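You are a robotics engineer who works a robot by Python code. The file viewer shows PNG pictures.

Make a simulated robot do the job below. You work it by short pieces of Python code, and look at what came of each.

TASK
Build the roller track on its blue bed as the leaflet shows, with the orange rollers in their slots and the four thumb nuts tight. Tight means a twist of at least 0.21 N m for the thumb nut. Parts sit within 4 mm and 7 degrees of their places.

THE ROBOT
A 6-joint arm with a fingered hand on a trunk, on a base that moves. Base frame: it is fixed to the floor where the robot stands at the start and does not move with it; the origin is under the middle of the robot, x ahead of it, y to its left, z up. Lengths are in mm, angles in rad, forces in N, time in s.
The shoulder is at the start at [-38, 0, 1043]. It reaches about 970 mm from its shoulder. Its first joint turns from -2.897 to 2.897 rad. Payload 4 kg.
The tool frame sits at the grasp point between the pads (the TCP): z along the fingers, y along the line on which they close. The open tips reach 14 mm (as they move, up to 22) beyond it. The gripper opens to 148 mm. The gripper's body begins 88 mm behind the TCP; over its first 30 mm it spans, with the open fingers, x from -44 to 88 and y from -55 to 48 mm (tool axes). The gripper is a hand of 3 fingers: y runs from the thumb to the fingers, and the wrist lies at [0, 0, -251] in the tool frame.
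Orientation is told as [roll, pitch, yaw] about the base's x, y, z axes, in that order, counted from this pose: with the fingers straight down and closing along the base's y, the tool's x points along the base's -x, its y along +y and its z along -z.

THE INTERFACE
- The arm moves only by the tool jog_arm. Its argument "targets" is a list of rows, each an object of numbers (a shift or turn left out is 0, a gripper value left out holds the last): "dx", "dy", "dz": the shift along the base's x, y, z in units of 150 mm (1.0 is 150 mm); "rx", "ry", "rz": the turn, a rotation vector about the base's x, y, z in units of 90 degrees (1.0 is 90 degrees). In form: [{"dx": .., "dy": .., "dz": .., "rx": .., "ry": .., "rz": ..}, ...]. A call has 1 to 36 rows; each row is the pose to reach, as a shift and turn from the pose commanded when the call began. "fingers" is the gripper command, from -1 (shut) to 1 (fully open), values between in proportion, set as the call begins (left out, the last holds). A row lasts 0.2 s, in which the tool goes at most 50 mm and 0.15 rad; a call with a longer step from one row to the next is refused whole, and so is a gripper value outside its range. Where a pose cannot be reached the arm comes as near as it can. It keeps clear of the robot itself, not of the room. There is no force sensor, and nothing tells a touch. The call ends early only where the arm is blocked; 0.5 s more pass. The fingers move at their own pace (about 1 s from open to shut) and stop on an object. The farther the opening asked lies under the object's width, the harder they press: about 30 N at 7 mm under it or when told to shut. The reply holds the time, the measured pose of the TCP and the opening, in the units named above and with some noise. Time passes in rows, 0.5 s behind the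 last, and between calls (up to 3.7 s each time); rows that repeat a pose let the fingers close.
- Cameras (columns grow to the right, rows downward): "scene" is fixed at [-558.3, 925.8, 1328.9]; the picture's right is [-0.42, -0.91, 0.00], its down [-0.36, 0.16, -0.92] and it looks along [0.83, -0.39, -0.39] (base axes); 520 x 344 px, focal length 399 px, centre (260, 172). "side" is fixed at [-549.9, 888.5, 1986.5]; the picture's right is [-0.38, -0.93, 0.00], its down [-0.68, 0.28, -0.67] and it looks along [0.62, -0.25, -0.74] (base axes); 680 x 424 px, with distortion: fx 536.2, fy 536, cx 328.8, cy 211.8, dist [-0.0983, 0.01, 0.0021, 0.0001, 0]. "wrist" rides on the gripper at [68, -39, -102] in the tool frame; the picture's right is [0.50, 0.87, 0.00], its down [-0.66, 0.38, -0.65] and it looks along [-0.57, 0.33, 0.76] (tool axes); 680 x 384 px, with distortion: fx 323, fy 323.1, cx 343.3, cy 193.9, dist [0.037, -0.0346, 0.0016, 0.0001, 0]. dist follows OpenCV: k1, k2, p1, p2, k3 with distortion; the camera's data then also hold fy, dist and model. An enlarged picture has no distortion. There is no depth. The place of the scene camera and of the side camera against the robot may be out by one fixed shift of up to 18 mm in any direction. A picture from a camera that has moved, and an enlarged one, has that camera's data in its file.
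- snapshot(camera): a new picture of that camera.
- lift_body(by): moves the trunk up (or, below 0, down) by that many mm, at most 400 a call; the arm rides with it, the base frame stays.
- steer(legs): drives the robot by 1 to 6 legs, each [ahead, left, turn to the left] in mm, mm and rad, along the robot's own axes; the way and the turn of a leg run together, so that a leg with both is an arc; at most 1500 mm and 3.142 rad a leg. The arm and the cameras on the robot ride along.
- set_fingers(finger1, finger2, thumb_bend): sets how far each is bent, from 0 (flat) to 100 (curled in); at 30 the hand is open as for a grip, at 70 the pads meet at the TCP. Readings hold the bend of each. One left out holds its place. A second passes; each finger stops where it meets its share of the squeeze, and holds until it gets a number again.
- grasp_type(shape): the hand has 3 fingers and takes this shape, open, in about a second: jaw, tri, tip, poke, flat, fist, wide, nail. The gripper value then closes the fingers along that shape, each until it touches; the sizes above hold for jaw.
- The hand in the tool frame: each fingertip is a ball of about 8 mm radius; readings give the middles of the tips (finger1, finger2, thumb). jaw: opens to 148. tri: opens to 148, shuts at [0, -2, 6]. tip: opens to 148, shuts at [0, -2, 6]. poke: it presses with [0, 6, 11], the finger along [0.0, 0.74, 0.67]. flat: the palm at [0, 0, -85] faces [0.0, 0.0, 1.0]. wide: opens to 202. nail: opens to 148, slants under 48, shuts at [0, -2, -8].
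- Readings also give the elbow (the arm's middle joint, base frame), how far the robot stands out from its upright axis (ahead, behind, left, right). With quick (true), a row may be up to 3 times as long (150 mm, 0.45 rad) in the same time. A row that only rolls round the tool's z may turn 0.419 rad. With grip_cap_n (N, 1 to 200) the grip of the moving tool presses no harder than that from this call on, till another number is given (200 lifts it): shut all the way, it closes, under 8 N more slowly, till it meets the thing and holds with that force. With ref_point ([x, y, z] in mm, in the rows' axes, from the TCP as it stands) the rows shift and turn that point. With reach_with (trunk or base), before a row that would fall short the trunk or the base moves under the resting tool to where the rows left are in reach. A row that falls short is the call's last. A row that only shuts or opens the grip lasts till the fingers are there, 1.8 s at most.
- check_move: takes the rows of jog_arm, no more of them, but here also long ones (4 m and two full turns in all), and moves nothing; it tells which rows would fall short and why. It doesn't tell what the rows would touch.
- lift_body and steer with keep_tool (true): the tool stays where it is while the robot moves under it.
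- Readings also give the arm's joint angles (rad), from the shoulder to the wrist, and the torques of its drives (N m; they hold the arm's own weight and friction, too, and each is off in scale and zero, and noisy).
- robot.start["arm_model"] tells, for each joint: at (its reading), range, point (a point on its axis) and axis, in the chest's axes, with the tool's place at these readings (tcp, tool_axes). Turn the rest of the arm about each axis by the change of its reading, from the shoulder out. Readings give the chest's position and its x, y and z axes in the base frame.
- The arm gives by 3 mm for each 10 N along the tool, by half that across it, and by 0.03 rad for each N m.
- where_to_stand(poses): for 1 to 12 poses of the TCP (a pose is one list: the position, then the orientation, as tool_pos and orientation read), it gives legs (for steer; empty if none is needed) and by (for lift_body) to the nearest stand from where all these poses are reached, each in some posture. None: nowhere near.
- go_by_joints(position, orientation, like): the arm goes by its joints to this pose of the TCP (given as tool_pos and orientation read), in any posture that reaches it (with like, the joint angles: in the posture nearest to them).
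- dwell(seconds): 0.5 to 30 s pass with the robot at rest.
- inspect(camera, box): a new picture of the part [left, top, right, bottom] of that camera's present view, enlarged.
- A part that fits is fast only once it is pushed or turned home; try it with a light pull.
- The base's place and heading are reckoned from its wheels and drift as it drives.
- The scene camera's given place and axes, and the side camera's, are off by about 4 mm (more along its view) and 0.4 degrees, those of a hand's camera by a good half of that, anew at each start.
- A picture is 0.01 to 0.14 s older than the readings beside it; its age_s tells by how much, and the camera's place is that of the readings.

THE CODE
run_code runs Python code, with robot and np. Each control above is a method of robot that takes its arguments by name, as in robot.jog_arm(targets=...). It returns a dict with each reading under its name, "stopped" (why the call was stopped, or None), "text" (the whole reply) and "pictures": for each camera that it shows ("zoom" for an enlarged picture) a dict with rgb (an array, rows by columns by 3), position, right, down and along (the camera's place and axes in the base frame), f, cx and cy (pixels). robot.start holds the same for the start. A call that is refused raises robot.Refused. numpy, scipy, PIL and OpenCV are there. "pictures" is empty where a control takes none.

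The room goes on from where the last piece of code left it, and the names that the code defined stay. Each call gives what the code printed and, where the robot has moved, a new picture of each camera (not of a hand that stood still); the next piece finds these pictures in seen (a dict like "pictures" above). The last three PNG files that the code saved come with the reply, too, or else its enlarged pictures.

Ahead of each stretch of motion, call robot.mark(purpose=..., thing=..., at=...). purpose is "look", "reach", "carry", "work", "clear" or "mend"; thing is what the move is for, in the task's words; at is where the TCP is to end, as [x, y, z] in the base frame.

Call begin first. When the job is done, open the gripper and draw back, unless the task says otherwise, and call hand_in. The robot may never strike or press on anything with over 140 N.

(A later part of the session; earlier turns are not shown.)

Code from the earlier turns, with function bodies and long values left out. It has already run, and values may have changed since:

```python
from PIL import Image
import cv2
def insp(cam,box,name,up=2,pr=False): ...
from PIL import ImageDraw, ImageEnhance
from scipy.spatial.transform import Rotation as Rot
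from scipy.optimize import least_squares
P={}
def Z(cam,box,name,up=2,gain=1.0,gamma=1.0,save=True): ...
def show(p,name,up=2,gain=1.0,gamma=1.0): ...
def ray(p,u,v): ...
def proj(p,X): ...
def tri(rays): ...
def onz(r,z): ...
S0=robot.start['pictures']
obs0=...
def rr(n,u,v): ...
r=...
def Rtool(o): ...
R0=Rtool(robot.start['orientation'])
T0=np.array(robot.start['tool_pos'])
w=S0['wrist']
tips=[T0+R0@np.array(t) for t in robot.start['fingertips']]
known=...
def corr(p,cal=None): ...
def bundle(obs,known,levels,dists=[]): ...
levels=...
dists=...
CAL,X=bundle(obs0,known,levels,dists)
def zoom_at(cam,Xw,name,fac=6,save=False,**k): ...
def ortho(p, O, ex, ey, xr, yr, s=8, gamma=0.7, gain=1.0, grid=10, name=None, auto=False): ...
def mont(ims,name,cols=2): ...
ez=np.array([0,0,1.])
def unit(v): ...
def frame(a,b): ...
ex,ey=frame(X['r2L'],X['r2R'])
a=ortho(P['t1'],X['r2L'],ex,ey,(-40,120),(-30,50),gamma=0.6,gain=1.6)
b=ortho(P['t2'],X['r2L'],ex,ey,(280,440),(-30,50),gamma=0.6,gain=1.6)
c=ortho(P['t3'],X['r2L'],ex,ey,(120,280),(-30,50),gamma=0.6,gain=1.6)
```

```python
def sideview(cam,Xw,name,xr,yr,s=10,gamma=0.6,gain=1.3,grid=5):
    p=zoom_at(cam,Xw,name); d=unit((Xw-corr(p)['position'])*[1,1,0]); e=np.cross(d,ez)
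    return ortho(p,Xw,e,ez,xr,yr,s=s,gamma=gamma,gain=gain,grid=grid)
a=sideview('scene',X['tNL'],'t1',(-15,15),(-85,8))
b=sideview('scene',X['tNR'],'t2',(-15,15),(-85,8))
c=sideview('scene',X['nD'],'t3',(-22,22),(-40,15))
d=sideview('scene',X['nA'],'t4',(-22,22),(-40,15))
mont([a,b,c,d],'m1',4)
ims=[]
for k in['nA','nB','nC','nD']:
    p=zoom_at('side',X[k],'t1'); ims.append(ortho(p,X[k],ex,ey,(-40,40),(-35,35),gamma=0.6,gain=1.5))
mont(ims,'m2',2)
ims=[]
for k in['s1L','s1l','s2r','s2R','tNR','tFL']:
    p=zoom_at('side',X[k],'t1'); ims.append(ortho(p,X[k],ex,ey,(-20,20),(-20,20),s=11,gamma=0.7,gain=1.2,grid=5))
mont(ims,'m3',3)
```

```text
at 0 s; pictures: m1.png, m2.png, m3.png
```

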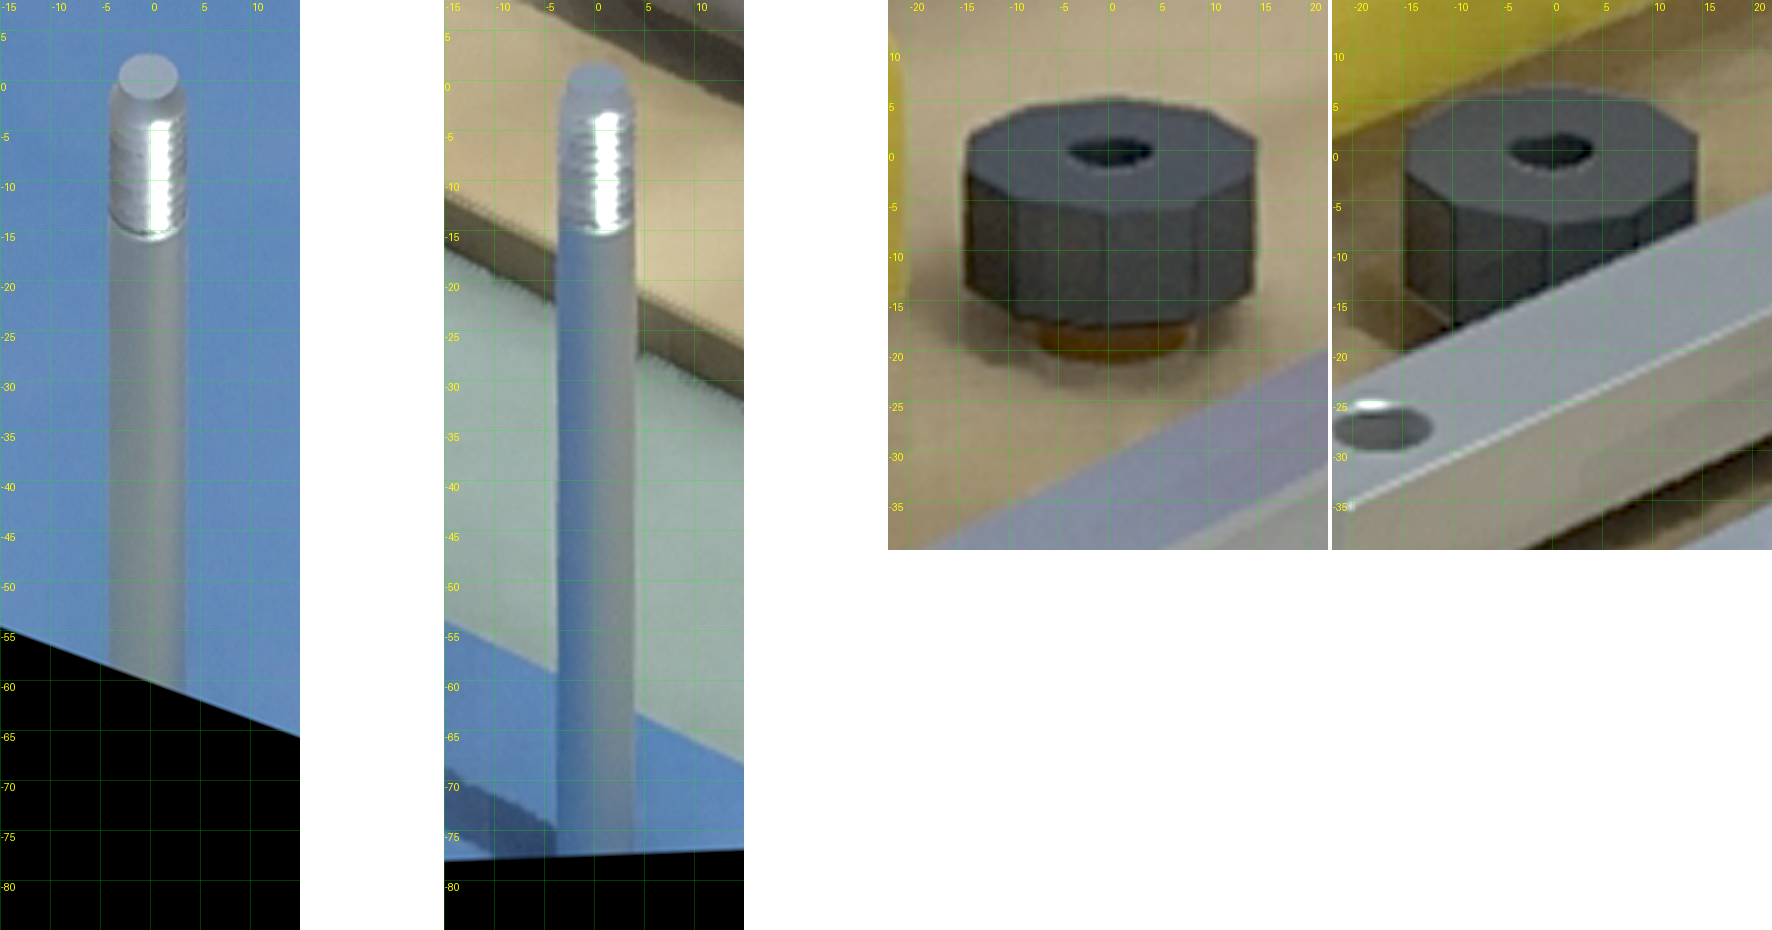

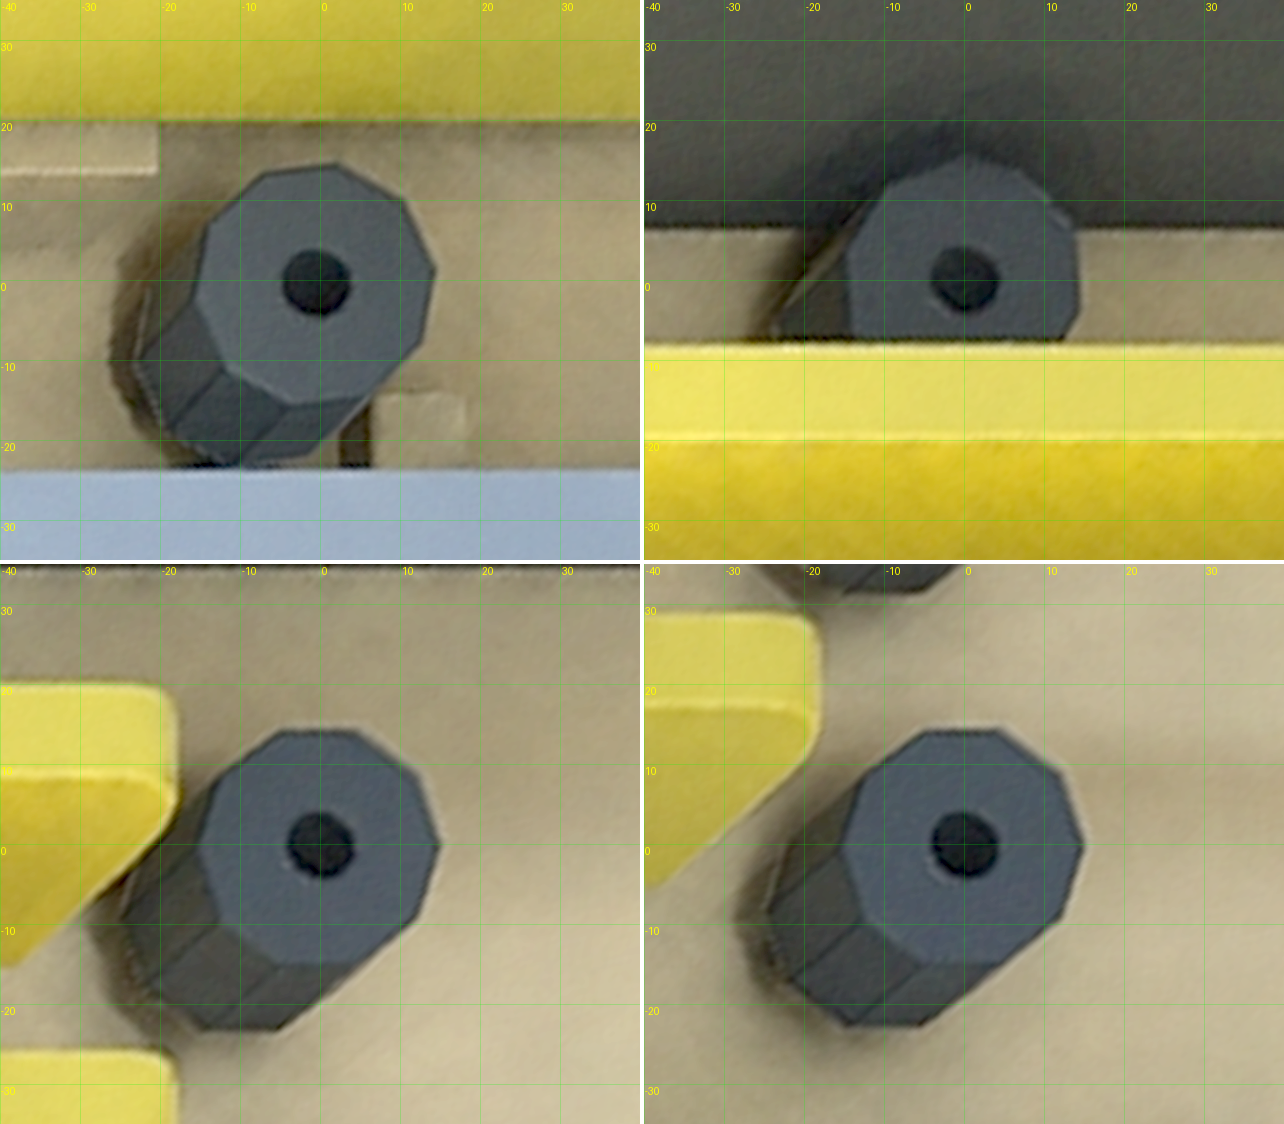

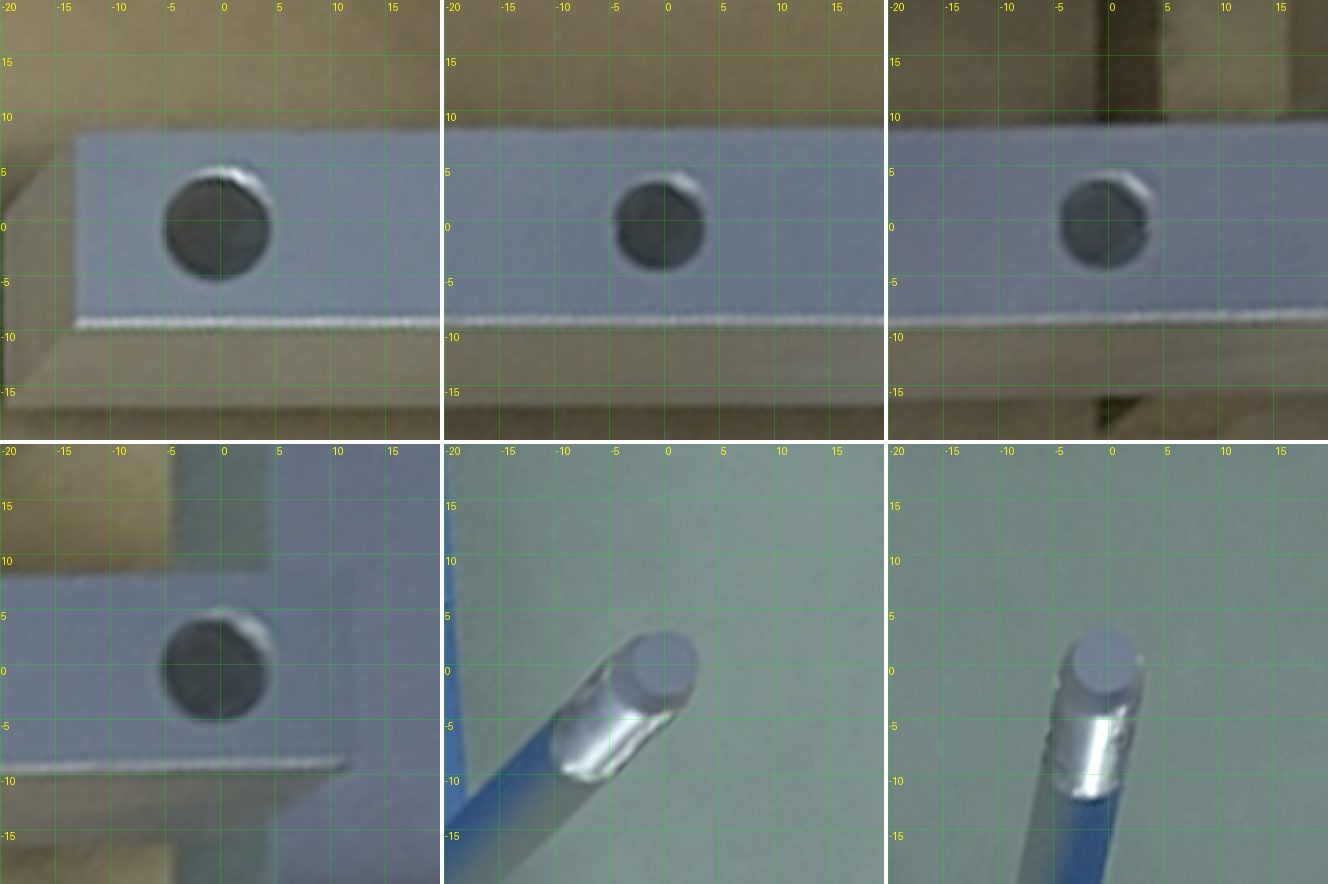

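```python
def rc(n,u,v):
    p=corr(P[n]); return ray(p,u/p['up'],v/p['up'])
def T(*o): return tri([rc(*x) for x in o])
O=X['r2L']*[1,1,0]
def B(p): p=np.array(p)-O; return np.array([p@ex,p@ey,p[2]])
for k in X:
    if k[0] in 'rsn' and k[1]!='c': print(k,B(X[k]))
for n,o in {'g1 near bottom L':[('sA',478,586),('cA',373,470)],'g2 near bottom L':[('sA',588,681),('cA',463,512)],'red near bot':[('sB',903,531),('cB',664,373)],'red far bot':[('sB',667,372),('cB',462,311)],
 'pin1':[('sC',950,685),('cC',414,509)],'pin2':[('sC',1074,591),('cC',503,457)],'pin3':[('sC',1184,508),('cC',582,413)],'pin4':[('sC',1295,424),('cC',659,371)],
 'board corner':[('sC',843,830),('cC',337,614)],'board corner FL':[('sA',143,376),('cA',113,406)]}.items():
    x,e=T(*o); print(n,x,B(x),e)
Z('side',[270,105,500,290],'sAll',save=False)
ortho(P['sAll'],O+ez*853,ex,ey,(-50,450),(-200,60),s=3,grid=20,name='m1')
ortho(P['sAll'],O+ez*826,ex,ey,(-50,450),(-450,-150),s=3,grid=20,name='m2')
```

```text
r1L [-13.16  28.72 863.6 ]
r2L [  0.     0.   863.57]
r1R [394.22  28.25 863.53]
r2R [407.4    0.   863.56]
s1L [  -0.23 -171.53  828.93]
s2L [  14.38 -216.82  828.89]
s1l [ 110.18 -171.49  828.91]
s2l [ 124.77 -214.53  828.93]
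s1r [ 296.91 -171.05  828.92]
s2r [ 311.53 -210.84  828.9 ]
s1R [ 407.15 -170.43  828.93]
s2R [ 421.73 -208.44  828.98]
nA [  55.27 -138.05  826.75]
nB [188.47 -29.29 826.77]
nC [293.25 -57.49 826.79]
nD [ 293.35 -112.21  826.78]
g1 near bottom L [490.28 542.66 823.91] [-19.83 -70.53 823.91] [0.26, 0.26]
g2 near bottom L [448.09 527.96 823.47] [ -19.41 -115.2   823.47] [0.15, 0.15]
red near bot [562.62 126.79 810.47] [ 397.31 -135.17  810.47] [0.68, 0.68]
red far bot [653.55 158.52 810.29] [396.36 -38.86 810.29] [0.11, 0.11]
pin1 [168.52 388.92 824.99] [  22.78 -424.58  824.99] [0.24, 0.24]
pin2 [185.74 338.08 825.38] [  76.46 -424.54  825.38] [0.15, 0.15]
pin3 [201.15 291.22 825.6 ] [ 125.78 -424.95  825.6 ] [0.06, 0.06]
pin4 [217.92 241.95 824.89] [ 177.83 -424.84  824.89] [0.0, 0.0]
board corner [143.64 435.72 808.37] [ -29.52 -433.16  808.37] [0.09, 0.09]
board corner FL [613.37 595.   808.55] [-30.    62.84 808.55] [0.15, 0.15]
at 0 s; pictures: m1.png, m2.png
```

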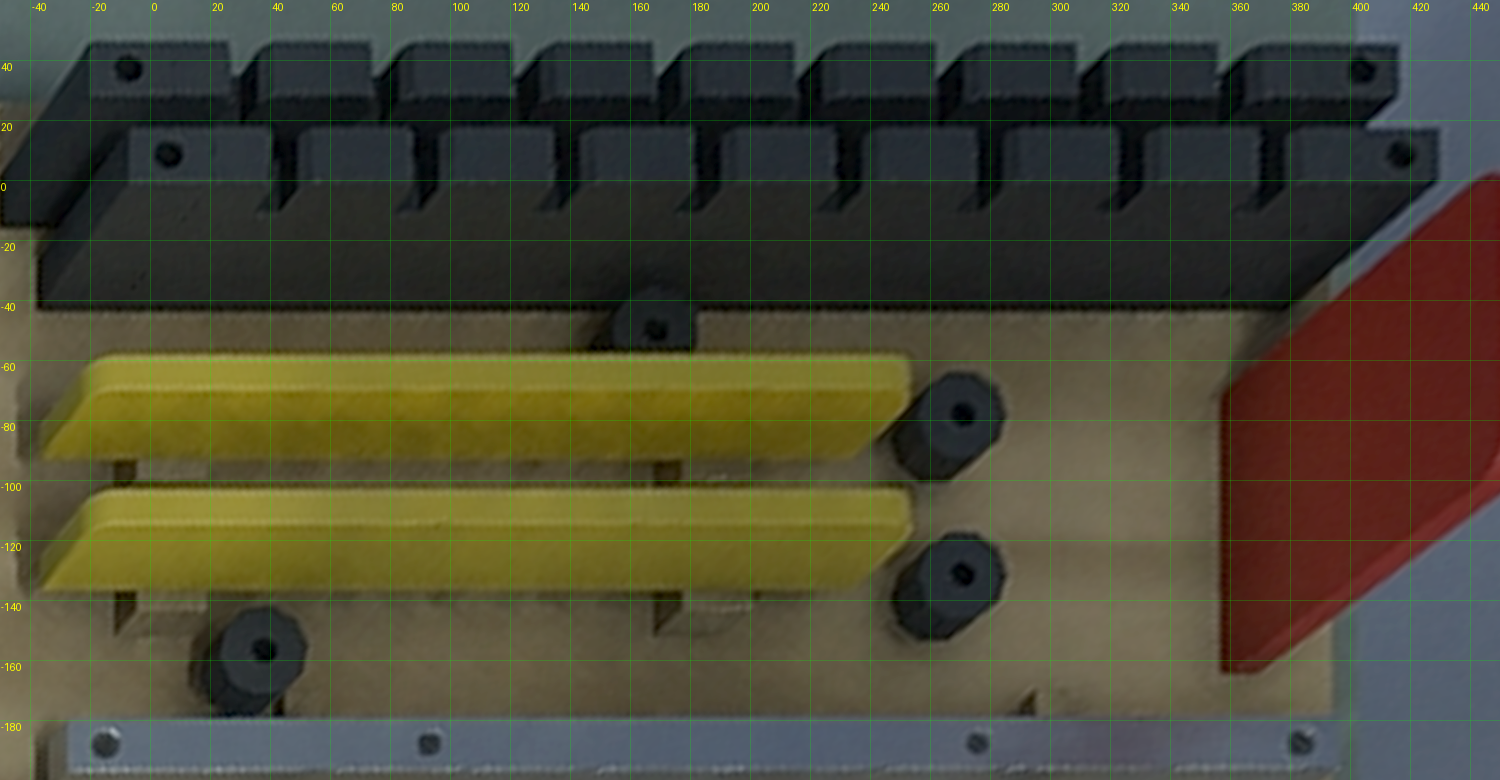

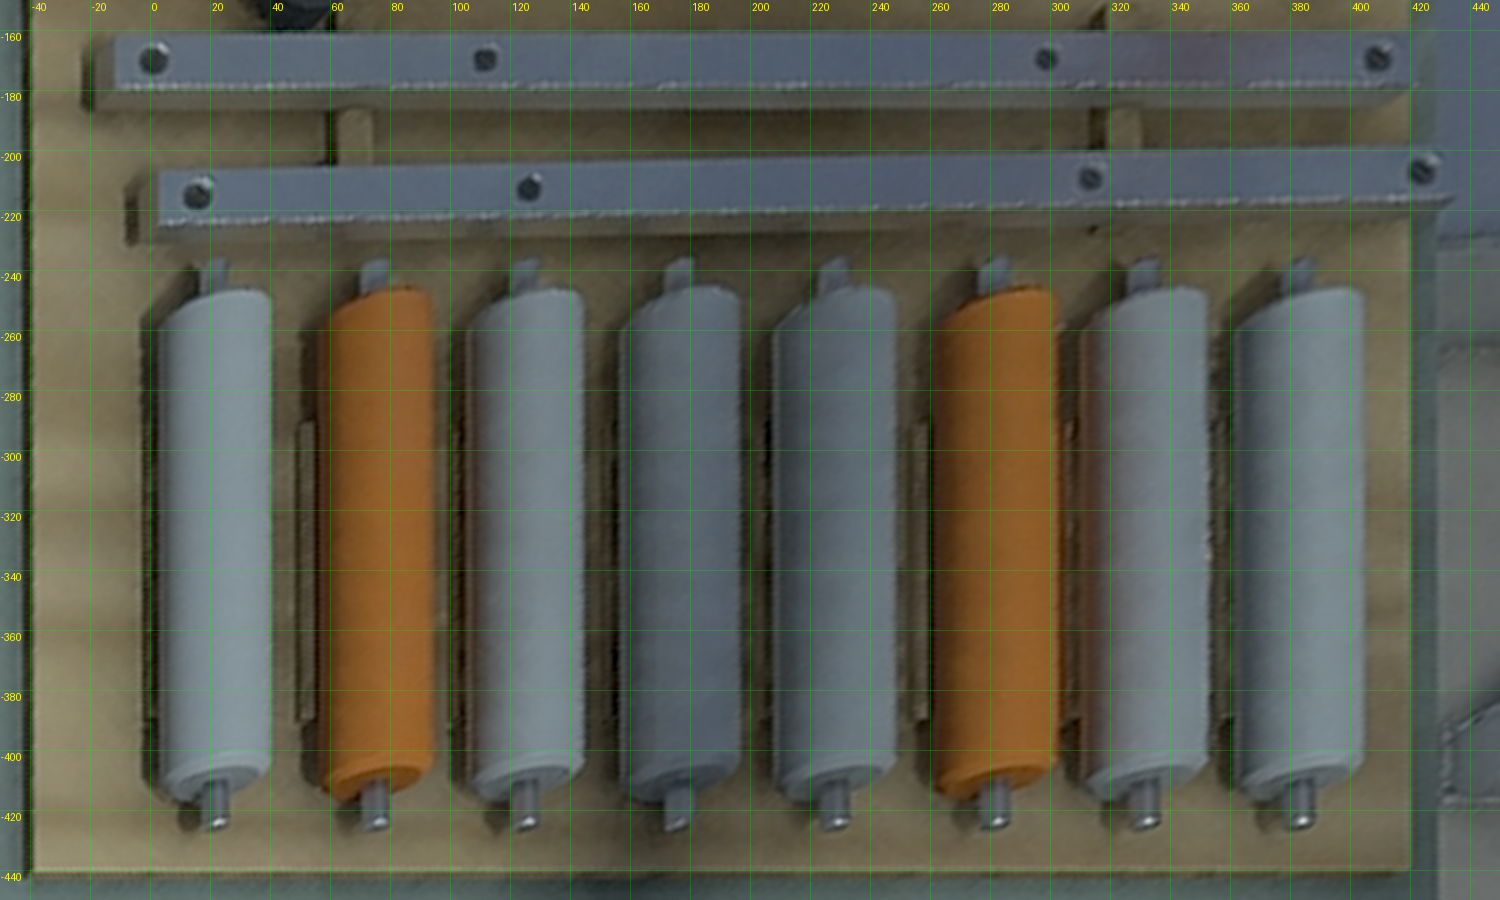

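```python
bx,by=frame((X['tFL']+X['tNL'])/2,(X['tFR']+X['tNR'])/2)
def ST(p): return np.array([-(p@bx),p@by,p[2]])
Z('side',[400,200,680,424],'a',save=False);Z('scene',[300,190,520,344],'c',save=False);Z('side',[420,0,680,200],'b',save=False)
for n,o in {'knee L hub':[('a',492,507),('c',527,668)],'mast foot screw':[('a',699,468),('c',945,231)],'shelf1 corner':[('a',518,172),('c',486,238)],'shelf2 corner':[('a',475,305),('c',452,468)],'cardboard':[('a',409,213),('c',363,275)],
  'table corner':[('a',640,4),('cC',1031,239)]}.items():
    x,e=T(*o); print(n,x,ST(x),e)
print('table edge',[ST(onz(rc(*o),802.5)) for o in [('a',0,492),('a',300,243),('a',636,3),('sE',1360,447),('sE',847,846),('sE',612,846),('sE',270,372)]])
for k in X:
    if k[0] in 'rsnt' and k[1]!='c': print(k,ST(X[k]))
print('leaflet BR',T(('sD',181,161),('cA',178,682)), B(T(('sD',181,161),('cA',178,682))[0]))
print('leaflet TR',T(('S0side',242.5,140.5),('S0scene',174.5,103.5)), B(T(('S0side',242.5,140.5),('S0scene',174.5,103.5))[0]))
def W(x,y,z): return O+ex*x+ey*y+ez*z
ya=np.arctan2(ey[1],ey[0]); yb=np.arctan2(by[1],by[0]); print(ya,yb)
poses=[list(W(190,40,850))+[0,0,ya+np.pi/2],list(W(402,-87,905))+[0,0,ya],list(X['tFL']+ez*10)+[0,0,yb],list(X['tNL']+ez*10)+[0,0,yb],list(W(380,-330,830))+[0,0,ya]]
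poses=[[float(v) for v in p] for p in poses]
print(robot.where_to_stand(poses=poses)['text'])
print(robot.where_to_stand(poses=poses[:2])['text'])
```

```text
knee L hub [ 97.76 153.89 386.24] [104.18 149.62 386.24] [2.29, 2.29]
mast foot screw [-145.09  254.96  905.2 ] [291.22 -35.35 905.2 ] [6.17, 6.17]
shelf1 corner [318.27  23.46 561.8 ] [-101.31  302.63  561.8 ] [0.15, 0.15]
shelf2 corner [318.57  23.85 341.74] [-101.06  303.05  341.74] [1.23, 1.23]
cardboard [311.53 146.52 567.5 ] [ 14.81 343.94 567.5 ] [0.09, 0.09]
table corner [289.88 -25.16 800.31] [-135.18  257.66  800.31] [0.12, 0.12]
table edge [array([575.77, 312.33, 802.5 ]), array([266.19, 301.22, 802.5 ]), array([-131.65,  259.82,  802.5 ]), array([681.03, 312.87, 802.5 ]), array([857.4 , 325.36, 802.5 ]), array([902.34, 370.35, 802.5 ]), array([890.26, 555.52, 802.5 ])]
r1L [297.49 760.37 863.6 ]
r2L [286.4  730.79 863.57]
r1R [-108.83  731.15  863.53]
r2R [-119.99  702.04  863.56]
s1L [298.73 559.71 828.93]
s2L [287.35 513.5  828.89]
s1l [188.59 551.96 828.91]
s2l [177.08 508.   828.93]
s1r [  2.3  539.21 828.92]
s2r [ -9.47 498.49 828.9 ]
s1R [-107.71  532.05  828.93]
s2R [-119.57  493.11  828.98]
nA [241.   589.19 826.75]
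nB [100.46 688.28 826.77]
nC [ -2.07 652.75 826.79]
nD [  1.69 598.16 826.78]
tFR [425.51 547.85 889.79]
tNR [425.52 368.94 889.77]
tFL [832.94 547.85 889.78]
tNL [832.86 368.94 889.82]
leaflet BR (array([407.37, 638.91, 805.51]), [0.05, 0.05]) [-137.56 -118.25  805.51]
leaflet TR (array([ 541.71,  689.49, 1067.03]), [1.88, 1.88]) [-142.46   25.22 1067.03]
0.3259577984358689 0.3965952581010143
legs: None
by: None
legs: [[525.0, -225.0, 0.0]]
by: 100.0
at 0 s; pictures: scene, wrist, side, 062_zoom.png, 063_zoom.png, 064_zoom.png
```

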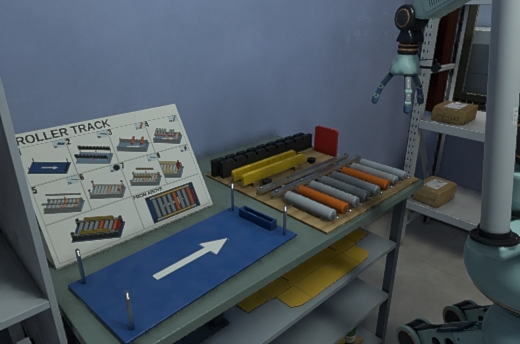

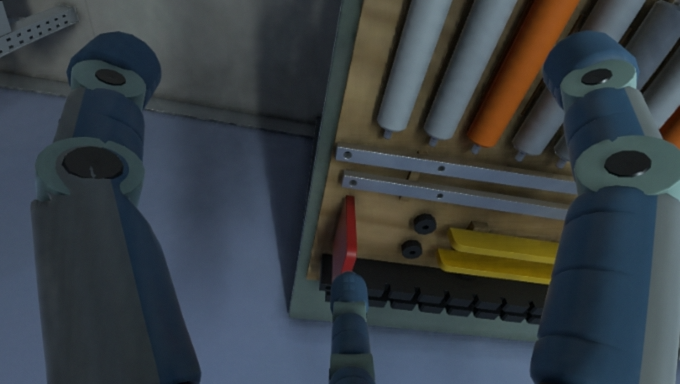

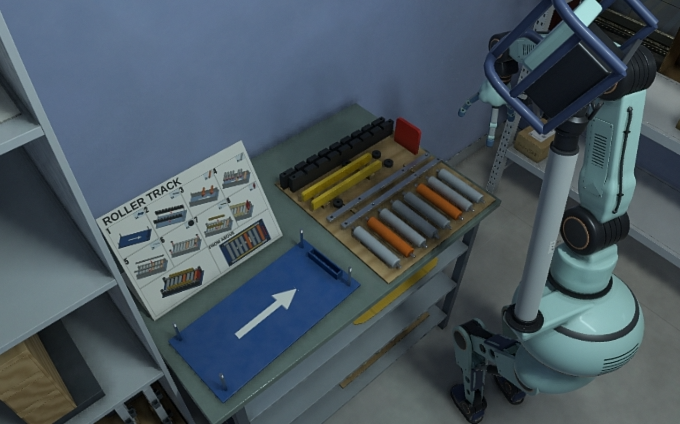

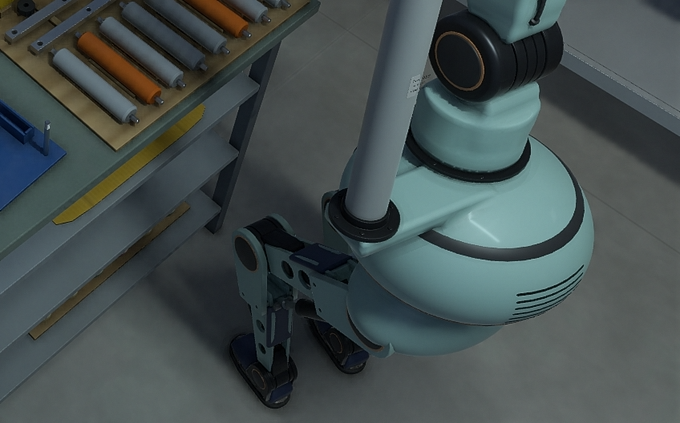

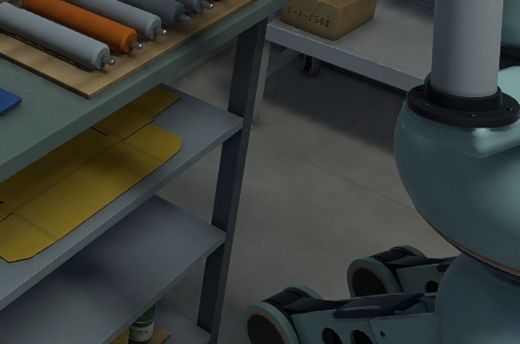

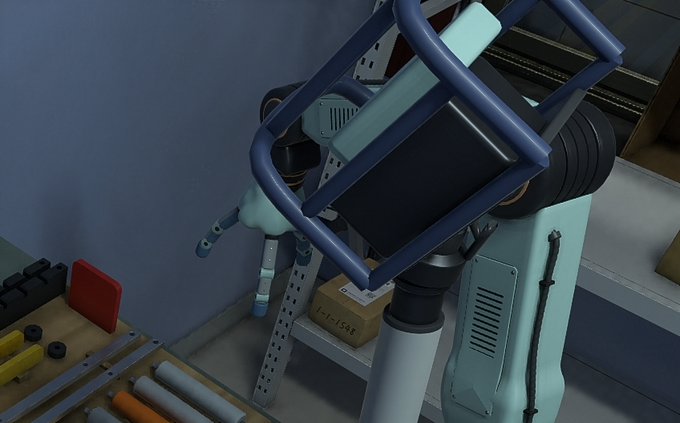

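```python
def wts(ps):
    r=robot.where_to_stand(poses=[[float(v) for v in p] for p in ps]); return r['text'].replace('\n',' ')
for t in [-330,-200,-150,-100,-50,-25,0,30]:
    p=W(200,t,850); print(t,round(p@ey),wts([list(p)+[0,0,ya+np.pi/2]]))
for k in ['tFL','tNL','tFR']:
    print(k,wts([list(X[k]+ez*10)+[0,0,yb]]))
for x in [600,630,650,670,690]:
    r=robot.check_move(targets=[{'dx':(x-394)/150,'dz':(850-1033)/150}]); print(x,r['text'])
```

```text
-330 379 legs: [] by: 0.0
-200 509 legs: [] by: 0.0
-150 559 legs: [[0.0, 75.0, 0.0]] by: 0.0
-100 609 legs: [[0.0, 75.0, 0.0]] by: 100.0
-50 659 legs: [[525.0, -225.0, 0.0]] by: 0.0
-25 684 legs: [[525.0, -225.0, 0.0]] by: 0.0
0 709 legs: [[600.0, -225.0, 0.0]] by: 0.0
30 739 legs: [[600.0, -225.0, 0.0]] by: 0.0
tFL legs: [[-150.0, 525.0, 0.0]] by: 100.0
tNL legs: [[-150.0, 375.0, 0.0]] by: 0.0
tFR legs: [[-75.0, 225.0, 0.0]] by: 100.0
600 every row is in reach
fingertips at the last pose, as now bent (base frame): [[529.0, 54.0, 844.0], [671.0, 54.0, 844.0], [600.0, -69.0, 844.0]]
630 every row is in reach
fingertips at the last pose, as now bent (base frame): [[559.0, 54.0, 844.0], [701.0, 54.0, 844.0], [630.0, -69.0, 844.0]]
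650 every row is in reach
fingertips at the last pose, as now bent (base frame): [[579.0, 54.0, 844.0], [721.0, 54.0, 844.0], [650.0, -69.0, 844.0]]
670 every row is in reach
fingertips at the last pose, as now bent (base frame): [[599.0, 54.0, 844.0], [741.0, 54.0, 844.0], [670.0, -69.0, 844.0]]
690 would fall short: row 1 (row 1: the arm is stretched; short by 8.0 mm and 0.0 rad; the last pose is in reach with the trunk moved by 50.0 mm; with reach_with the robot looks for a place from which the rows are in reach)
fingertips at the last pose, as now bent (base frame): [[619.0, 54.0, 844.0], [761.0, 54.0, 844.0], [690.0, -69.0, 844.0]]
at 0 s; pictures: scene, wrist, side
```

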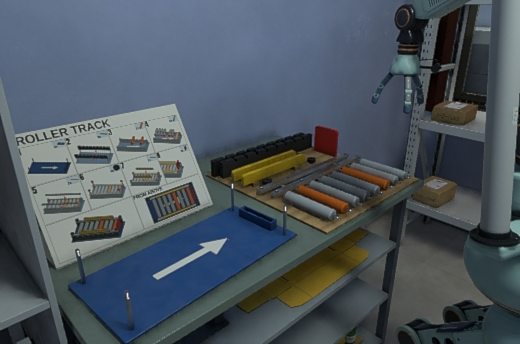

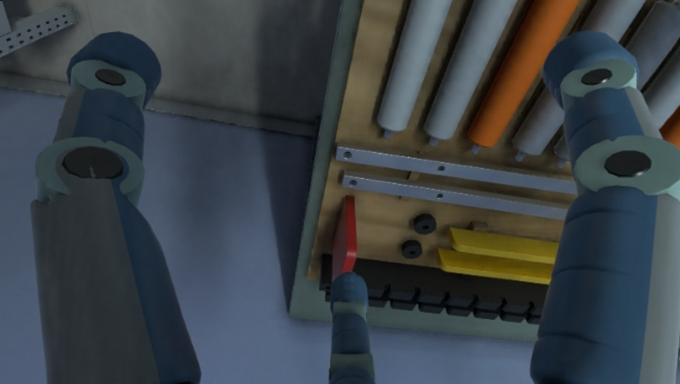

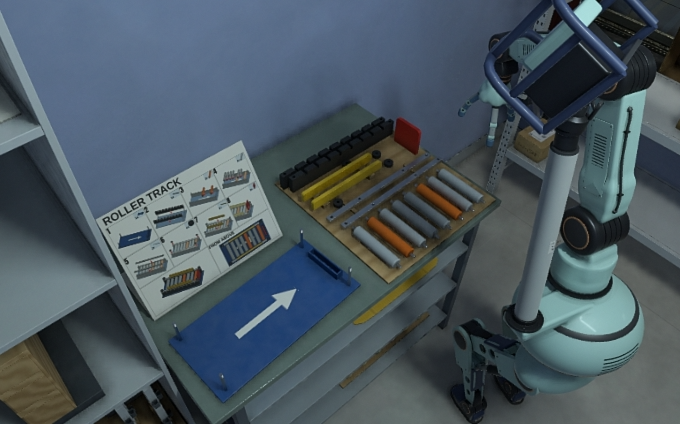

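```python
def short(t): return t.split('\n')[0][:330]
for x in [700,710,720,735,750,780]:
    r=robot.check_move(targets=[{'dx':(x-394)/150,'dz':(850-1033)/150}]); print(x,short(r['text']))
for az in [40,50,60,70,80,90]:
  for rad in [450,650]:
    a=np.radians(az); p=np.array([-38+rad*np.cos(a),rad*np.sin(a),900])-T0
    r=robot.check_move(targets=[{'dx':p[0]/150,'dy':p[1]/150,'dz':p[2]/150}]); print(az,rad,short(r['text']))
for rad in [200,250,300,350]:
    p=np.array([-38+rad,0,830])-T0
    r=robot.check_move(targets=[{'dx':p[0]/150,'dy':p[1]/150,'dz':p[2]/150}]); print(rad,short(r['text']))
```

```text
700 would fall short: row 1 (row 1: the arm is stretched; short by 19.0 mm and 0.0 rad; the last pose is in reach with the trunk moved by 100.0 mm; with reach_with the robot looks for a place from which the rows are in reach)
710 would fall short: row 1 (row 1: the arm is stretched; short by 31.0 mm and 0.0 rad; no clear posture reaches the last pose from here; it does with the base 100.0 mm ahead and 0.0 to the left; it does with the tool turned by [0.367, -0.367, 0.0] rad about the base axes; with reach_with the robot looks for a place from which the r
720 would fall short: row 1 (row 1: the arm is stretched; short by 42.0 mm and 0.0 rad; no clear posture reaches the last pose from here; it does with the base 100.0 mm ahead and 0.0 to the left; it does with the tool turned by [0.367, -0.367, 0.0] rad about the base axes; with reach_with the robot looks for a place from which the r
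735 would fall short: row 1 (row 1: the arm is stretched; short by 62.0 mm and 0.0 rad; no clear posture reaches the last pose from here; it does with the base 200.0 mm ahead and 0.0 to the left; it does with the tool turned by [0.0, -0.524, 0.0] rad about the base axes; with reach_with the robot looks for a place from which the row
750 would fall short: row 1 (row 1: the arm is stretched; short by 77.0 mm and 0.0 rad; no clear posture reaches the last pose from here; it does with the base 200.0 mm ahead and 0.0 to the left; it does with the tool turned by [0.0, -0.524, 0.0] rad about the base axes; with reach_with the robot looks for a place from which the row
780 would fall short: row 1 (row 1: the arm is stretched; short by 113.0 mm and 0.0 rad; no clear posture reaches the last pose from here; it does with the base 200.0 mm ahead and 0.0 to the left; with reach_with the robot looks for a place from which the rows are in reach)
40 450 every row is in reach
40 650 every row is in reach
50 450 every row is in reach
50 650 every row is in reach
60 450 would fall short: row 1 (row 1: the arm would meet the robot's body; short by 48.0 mm and 0.0 rad; the last pose is in reach with the trunk moved by 50.0 mm; with reach_with the robot looks for a place from which the rows are in reach)
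60 650 every row is in reach
70 450 would fall short: row 1 (row 1: the arm would meet the robot's body; short by 119.0 mm and 0.0 rad; the last pose is in reach with the trunk moved by 50.0 mm; with reach_with the robot looks for a place from which the rows are in reach)
70 650 every row is in reach
80 450 would fall short: row 1 (row 1: the arm would meet the robot's body; short by 150.0 mm and 0.0 rad; no clear posture reaches the last pose from here; it does with the base -100.0 mm ahead and 0.0 to the left; it does with the tool turned by [-0.192, 0.192, 0.0] rad about the base axes; with reach_with the robot looks for a place
80 650 would fall short: row 1 (row 1: the arm would meet the robot's body; short by 323.0 mm and 0.0 rad; another posture of the arm reaches the last pose; with reach_with the robot looks for a place from which the rows are in reach)
90 450 would fall short: row 1 (row 1: the arm would meet the robot's body; short by 160.0 mm and 0.0 rad; no clear posture reaches the last pose from here; it does with the base -200.0 mm ahead and 0.0 to the left; it does with the tool turned by [0.0, 0.524, 0.0] rad about the base axes; with reach_with the robot looks for a place fr
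90 650 would fall short: row 1 (row 1: the arm would meet the robot's body; short by 378.0 mm and 0.0 rad; another posture of the arm reaches the last pose; with reach_with the robot looks for a place from which the rows are in reach)
200 would fall short: row 1 (row 1: joint 3 at its end (1 is at the shoulder); short by 84.0 mm and 0.0 rad; no clear posture reaches the last pose from here; it does with the base -71.0 mm ahead and 71.0 to the left; it does with the tool turned by [-0.367, 0.367, 0.0] rad about the base axes; with reach_with the robot looks for a 
250 would fall short: row 1 (row 1: joint 3 at its end (1 is at the shoulder); short by 32.0 mm and 0.0 rad; the last pose is in reach with the trunk moved by -100.0 mm; with reach_with the robot looks for a place from which the rows are in reach)
300 every row is in reach
350 every row is in reach
at 0 s; pictures: scene, wrist, side
```

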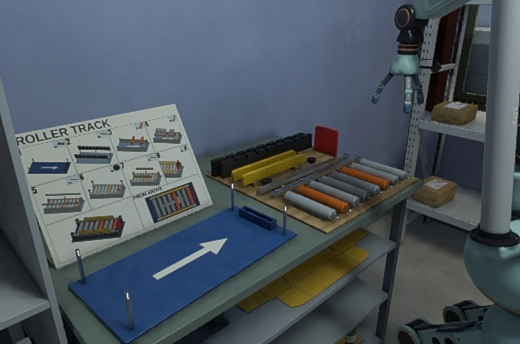

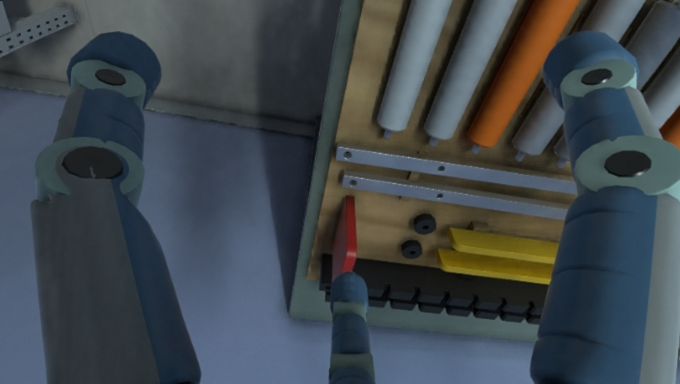

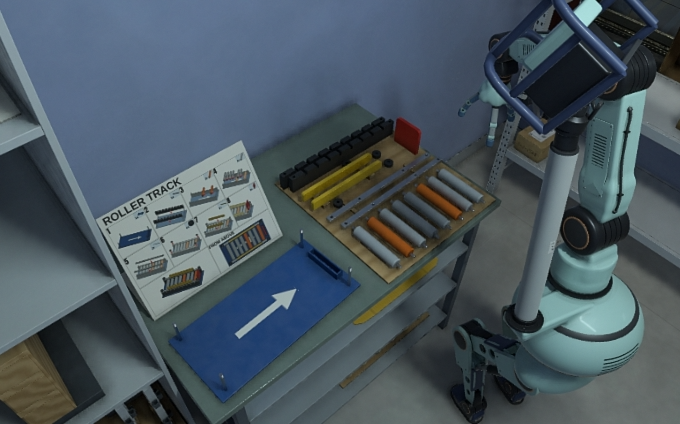

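```python
print('shelf unit',[ (B(T(*o)[0]),T(*o)[1]) for o in [[('sE',287,520),('cE',163,416)],[('sE',299,548),('cE',174,456)]]])
print('bed',[B(X[k]) for k in ['tFL','tNL','tFR','tNR']])
LOG=[]
def rd(r):
    return {k:v for k,v in r.items() if k not in('pictures','text')}
robot.mark(purpose='reach',thing='rail',at=[float(v) for v in W(-58,-29,900)])
r=robot.lift_body(by=100); print(r['text']); LAST=rd(r)
Z('side',[400,170,680,424],'a',gamma=0.8)
Z('scene',[300,150,520,344],'c',gamma=0.8)
```

```text
shelf unit [(array([-612.72, -295.27,  860.58]), [0.17, 0.17]), (array([-613.33, -298.04,  849.08]), [0.06, 0.06])]
bed [array([-532.27, -221.06,  889.78]), array([-519.56, -399.52,  889.82]), array([-125.86, -192.31,  889.79]), array([-113.24, -370.77,  889.77])]
time: 1.8
tool_pos: [391.0, 13.4, 1131.6]
orientation: [-0.001, -0.001, 0.0]
gripper_width: 147.9
shape: jaw
bend: [30.0, 30.0, 30.0]
fingertips: [[70.6, 41.6, 6.3], [-71.3, 41.0, 6.4], [0.2, -81.7, 6.0]]
joint angles: [-0.035, 0.024, 0.0, 1.922, -0.005, 1.082, -1.534]
joint torques: [-0.11, -8.59, 0.34, -8.11, 0.05, -0.04, -0.06]
elbow: [72.9, 1.0, 1511.8]
trunk travel left (down, up): [-294.0, 23.0]
robot x, y, heading: [1.8, -2.2, 0.001]
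stands out: [475.0, 264.0, 383.0, 260.0]
chest position: [-49.4, 1.5, 1147.1]
chest axes: [[0.994, 0.0, -0.1091], [0.0, 1.0, 0.0], [0.1091, 0.0, 0.994]]
at 2 s; pictures: scene, wrist, side, a.png, c.png
```

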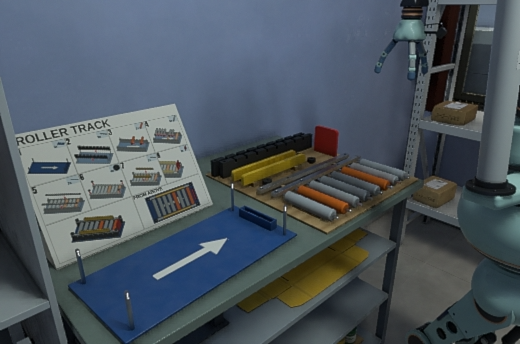

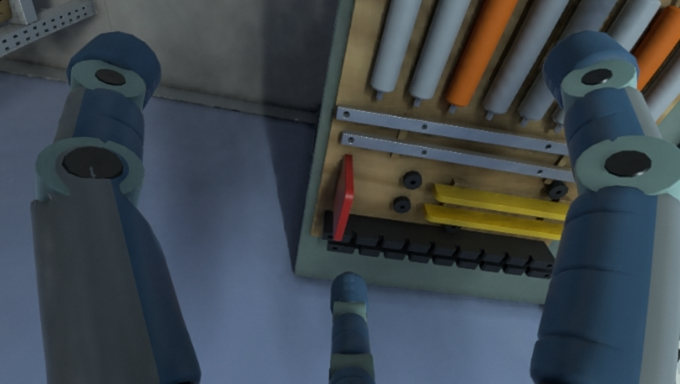

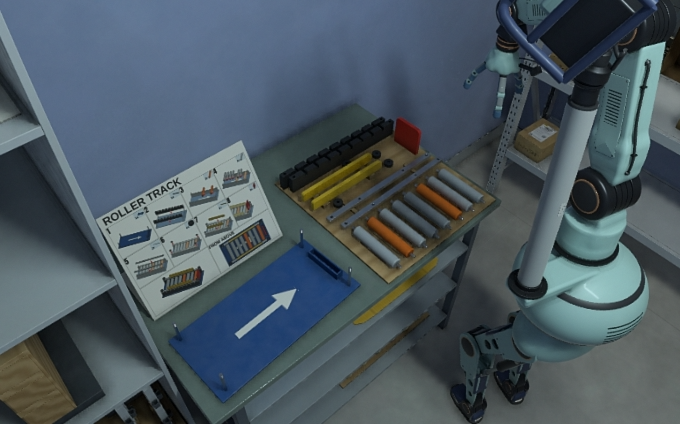

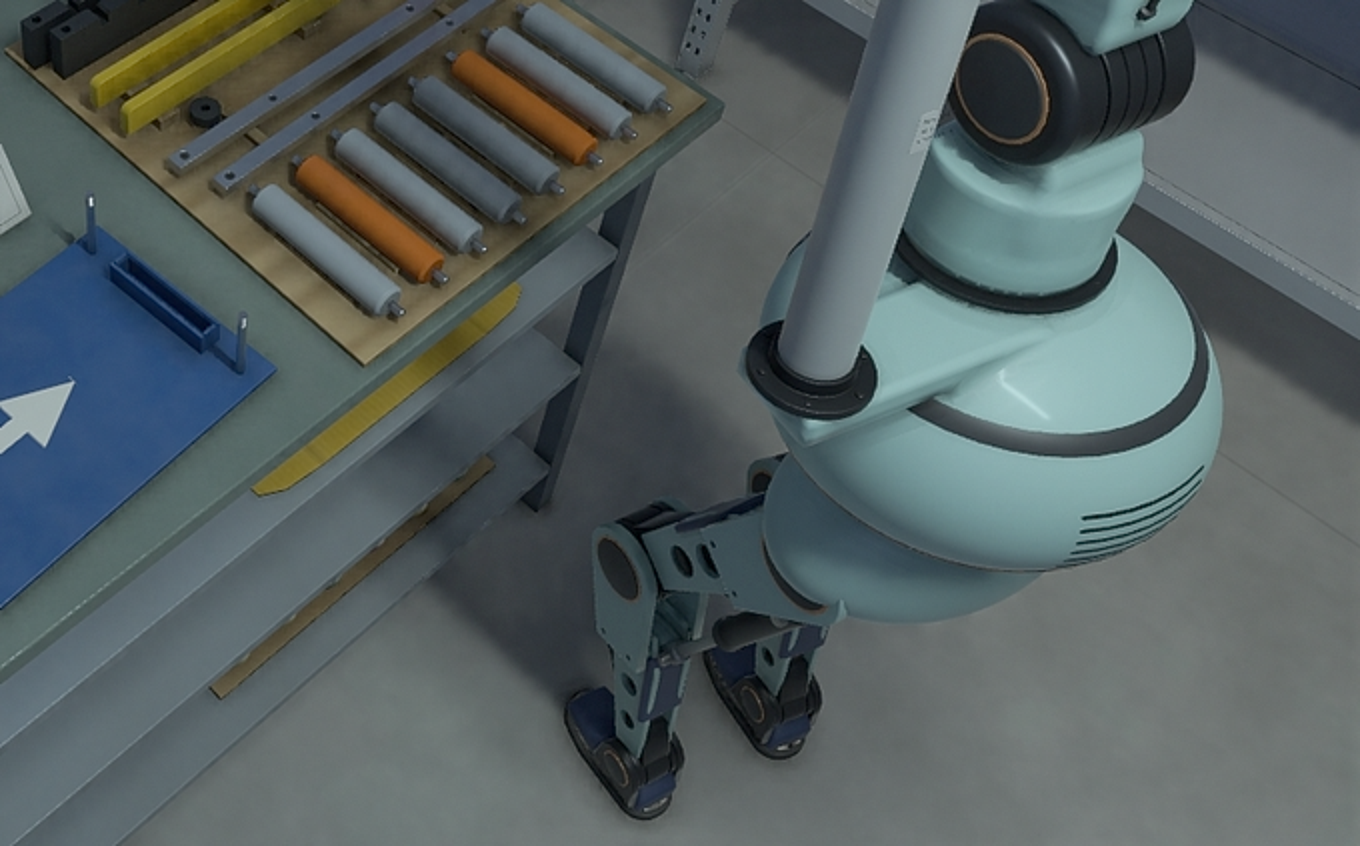

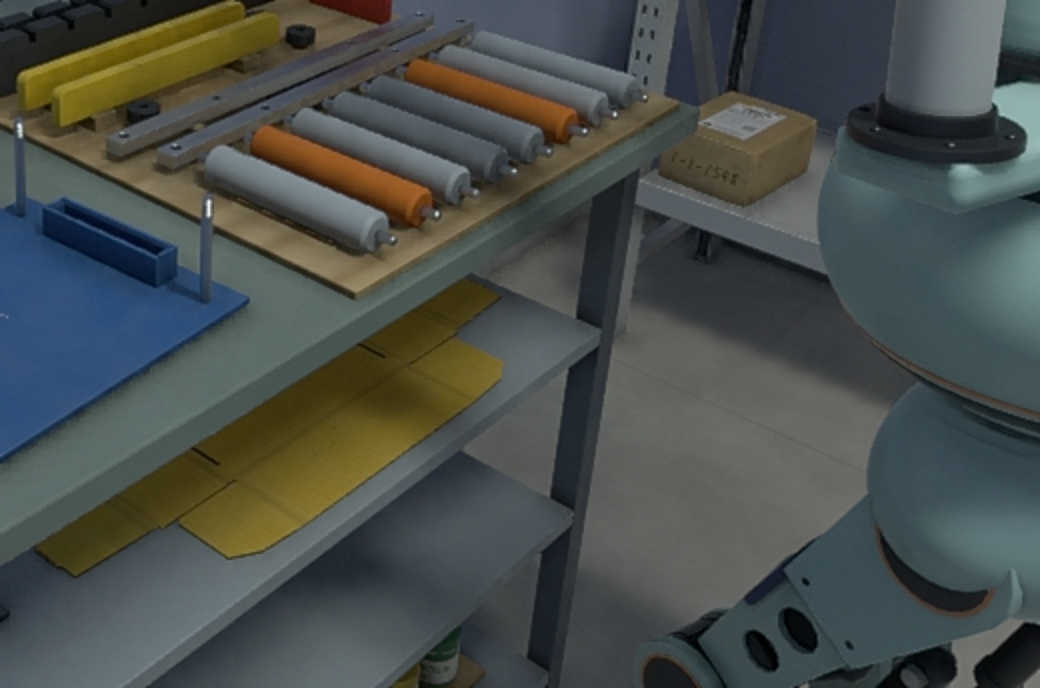

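```python
def onplane(r,p0,n):
    o,d=r; return o+d*((p0-o)@n)/(d@n)
print('knee',onplane(rc('a',618,568),np.array([0,154,0]),np.array([0,1,0])),onplane(rc('a',594,535),np.array([0,154,0]),np.array([0,1,0])))
print('toe',onz(rc('a',572,695),30),onz(rc('a',645,818),10))
# body ellipsoid as sphere from silhouettes
sil=[('a',763,310),('a',1222,400),('a',1207,470),('a',775,265),('c',818,220),('c',826,265),('c',850,315),('c',826,165),('a',1190,310),('a',1150,540)]
def f(x): return [np.linalg.norm(np.cross(x[:3]-rc(*o)[0],rc(*o)[1]))-x[3] for o in sil]+[x[1]]
s=least_squares(f,[-80,0,850,200]); print('body',s.x,s.fun)
Z('side',[0,100,230,424],'pn',gamma=0.8); Z('scene',[0,60,130,344],'pc',gamma=0.8)
Z('wrist',[320,90,590,290],'wB',gamma=0.8)
```

```text
knee [ 55.66 154.   411.43] [ 99.54 154.   405.9 ]
toe [ 79.46 116.64  30.  ] [-73.93 108.5   10.  ]
body [-75.39   3.81 856.86 165.51] [ 1.48  1.18  3.44  6.35  1.29 -2.21 -8.01  2.66 -9.46  3.29  3.81]
at 2 s; pictures: pn.png, pc.png, wB.png
```

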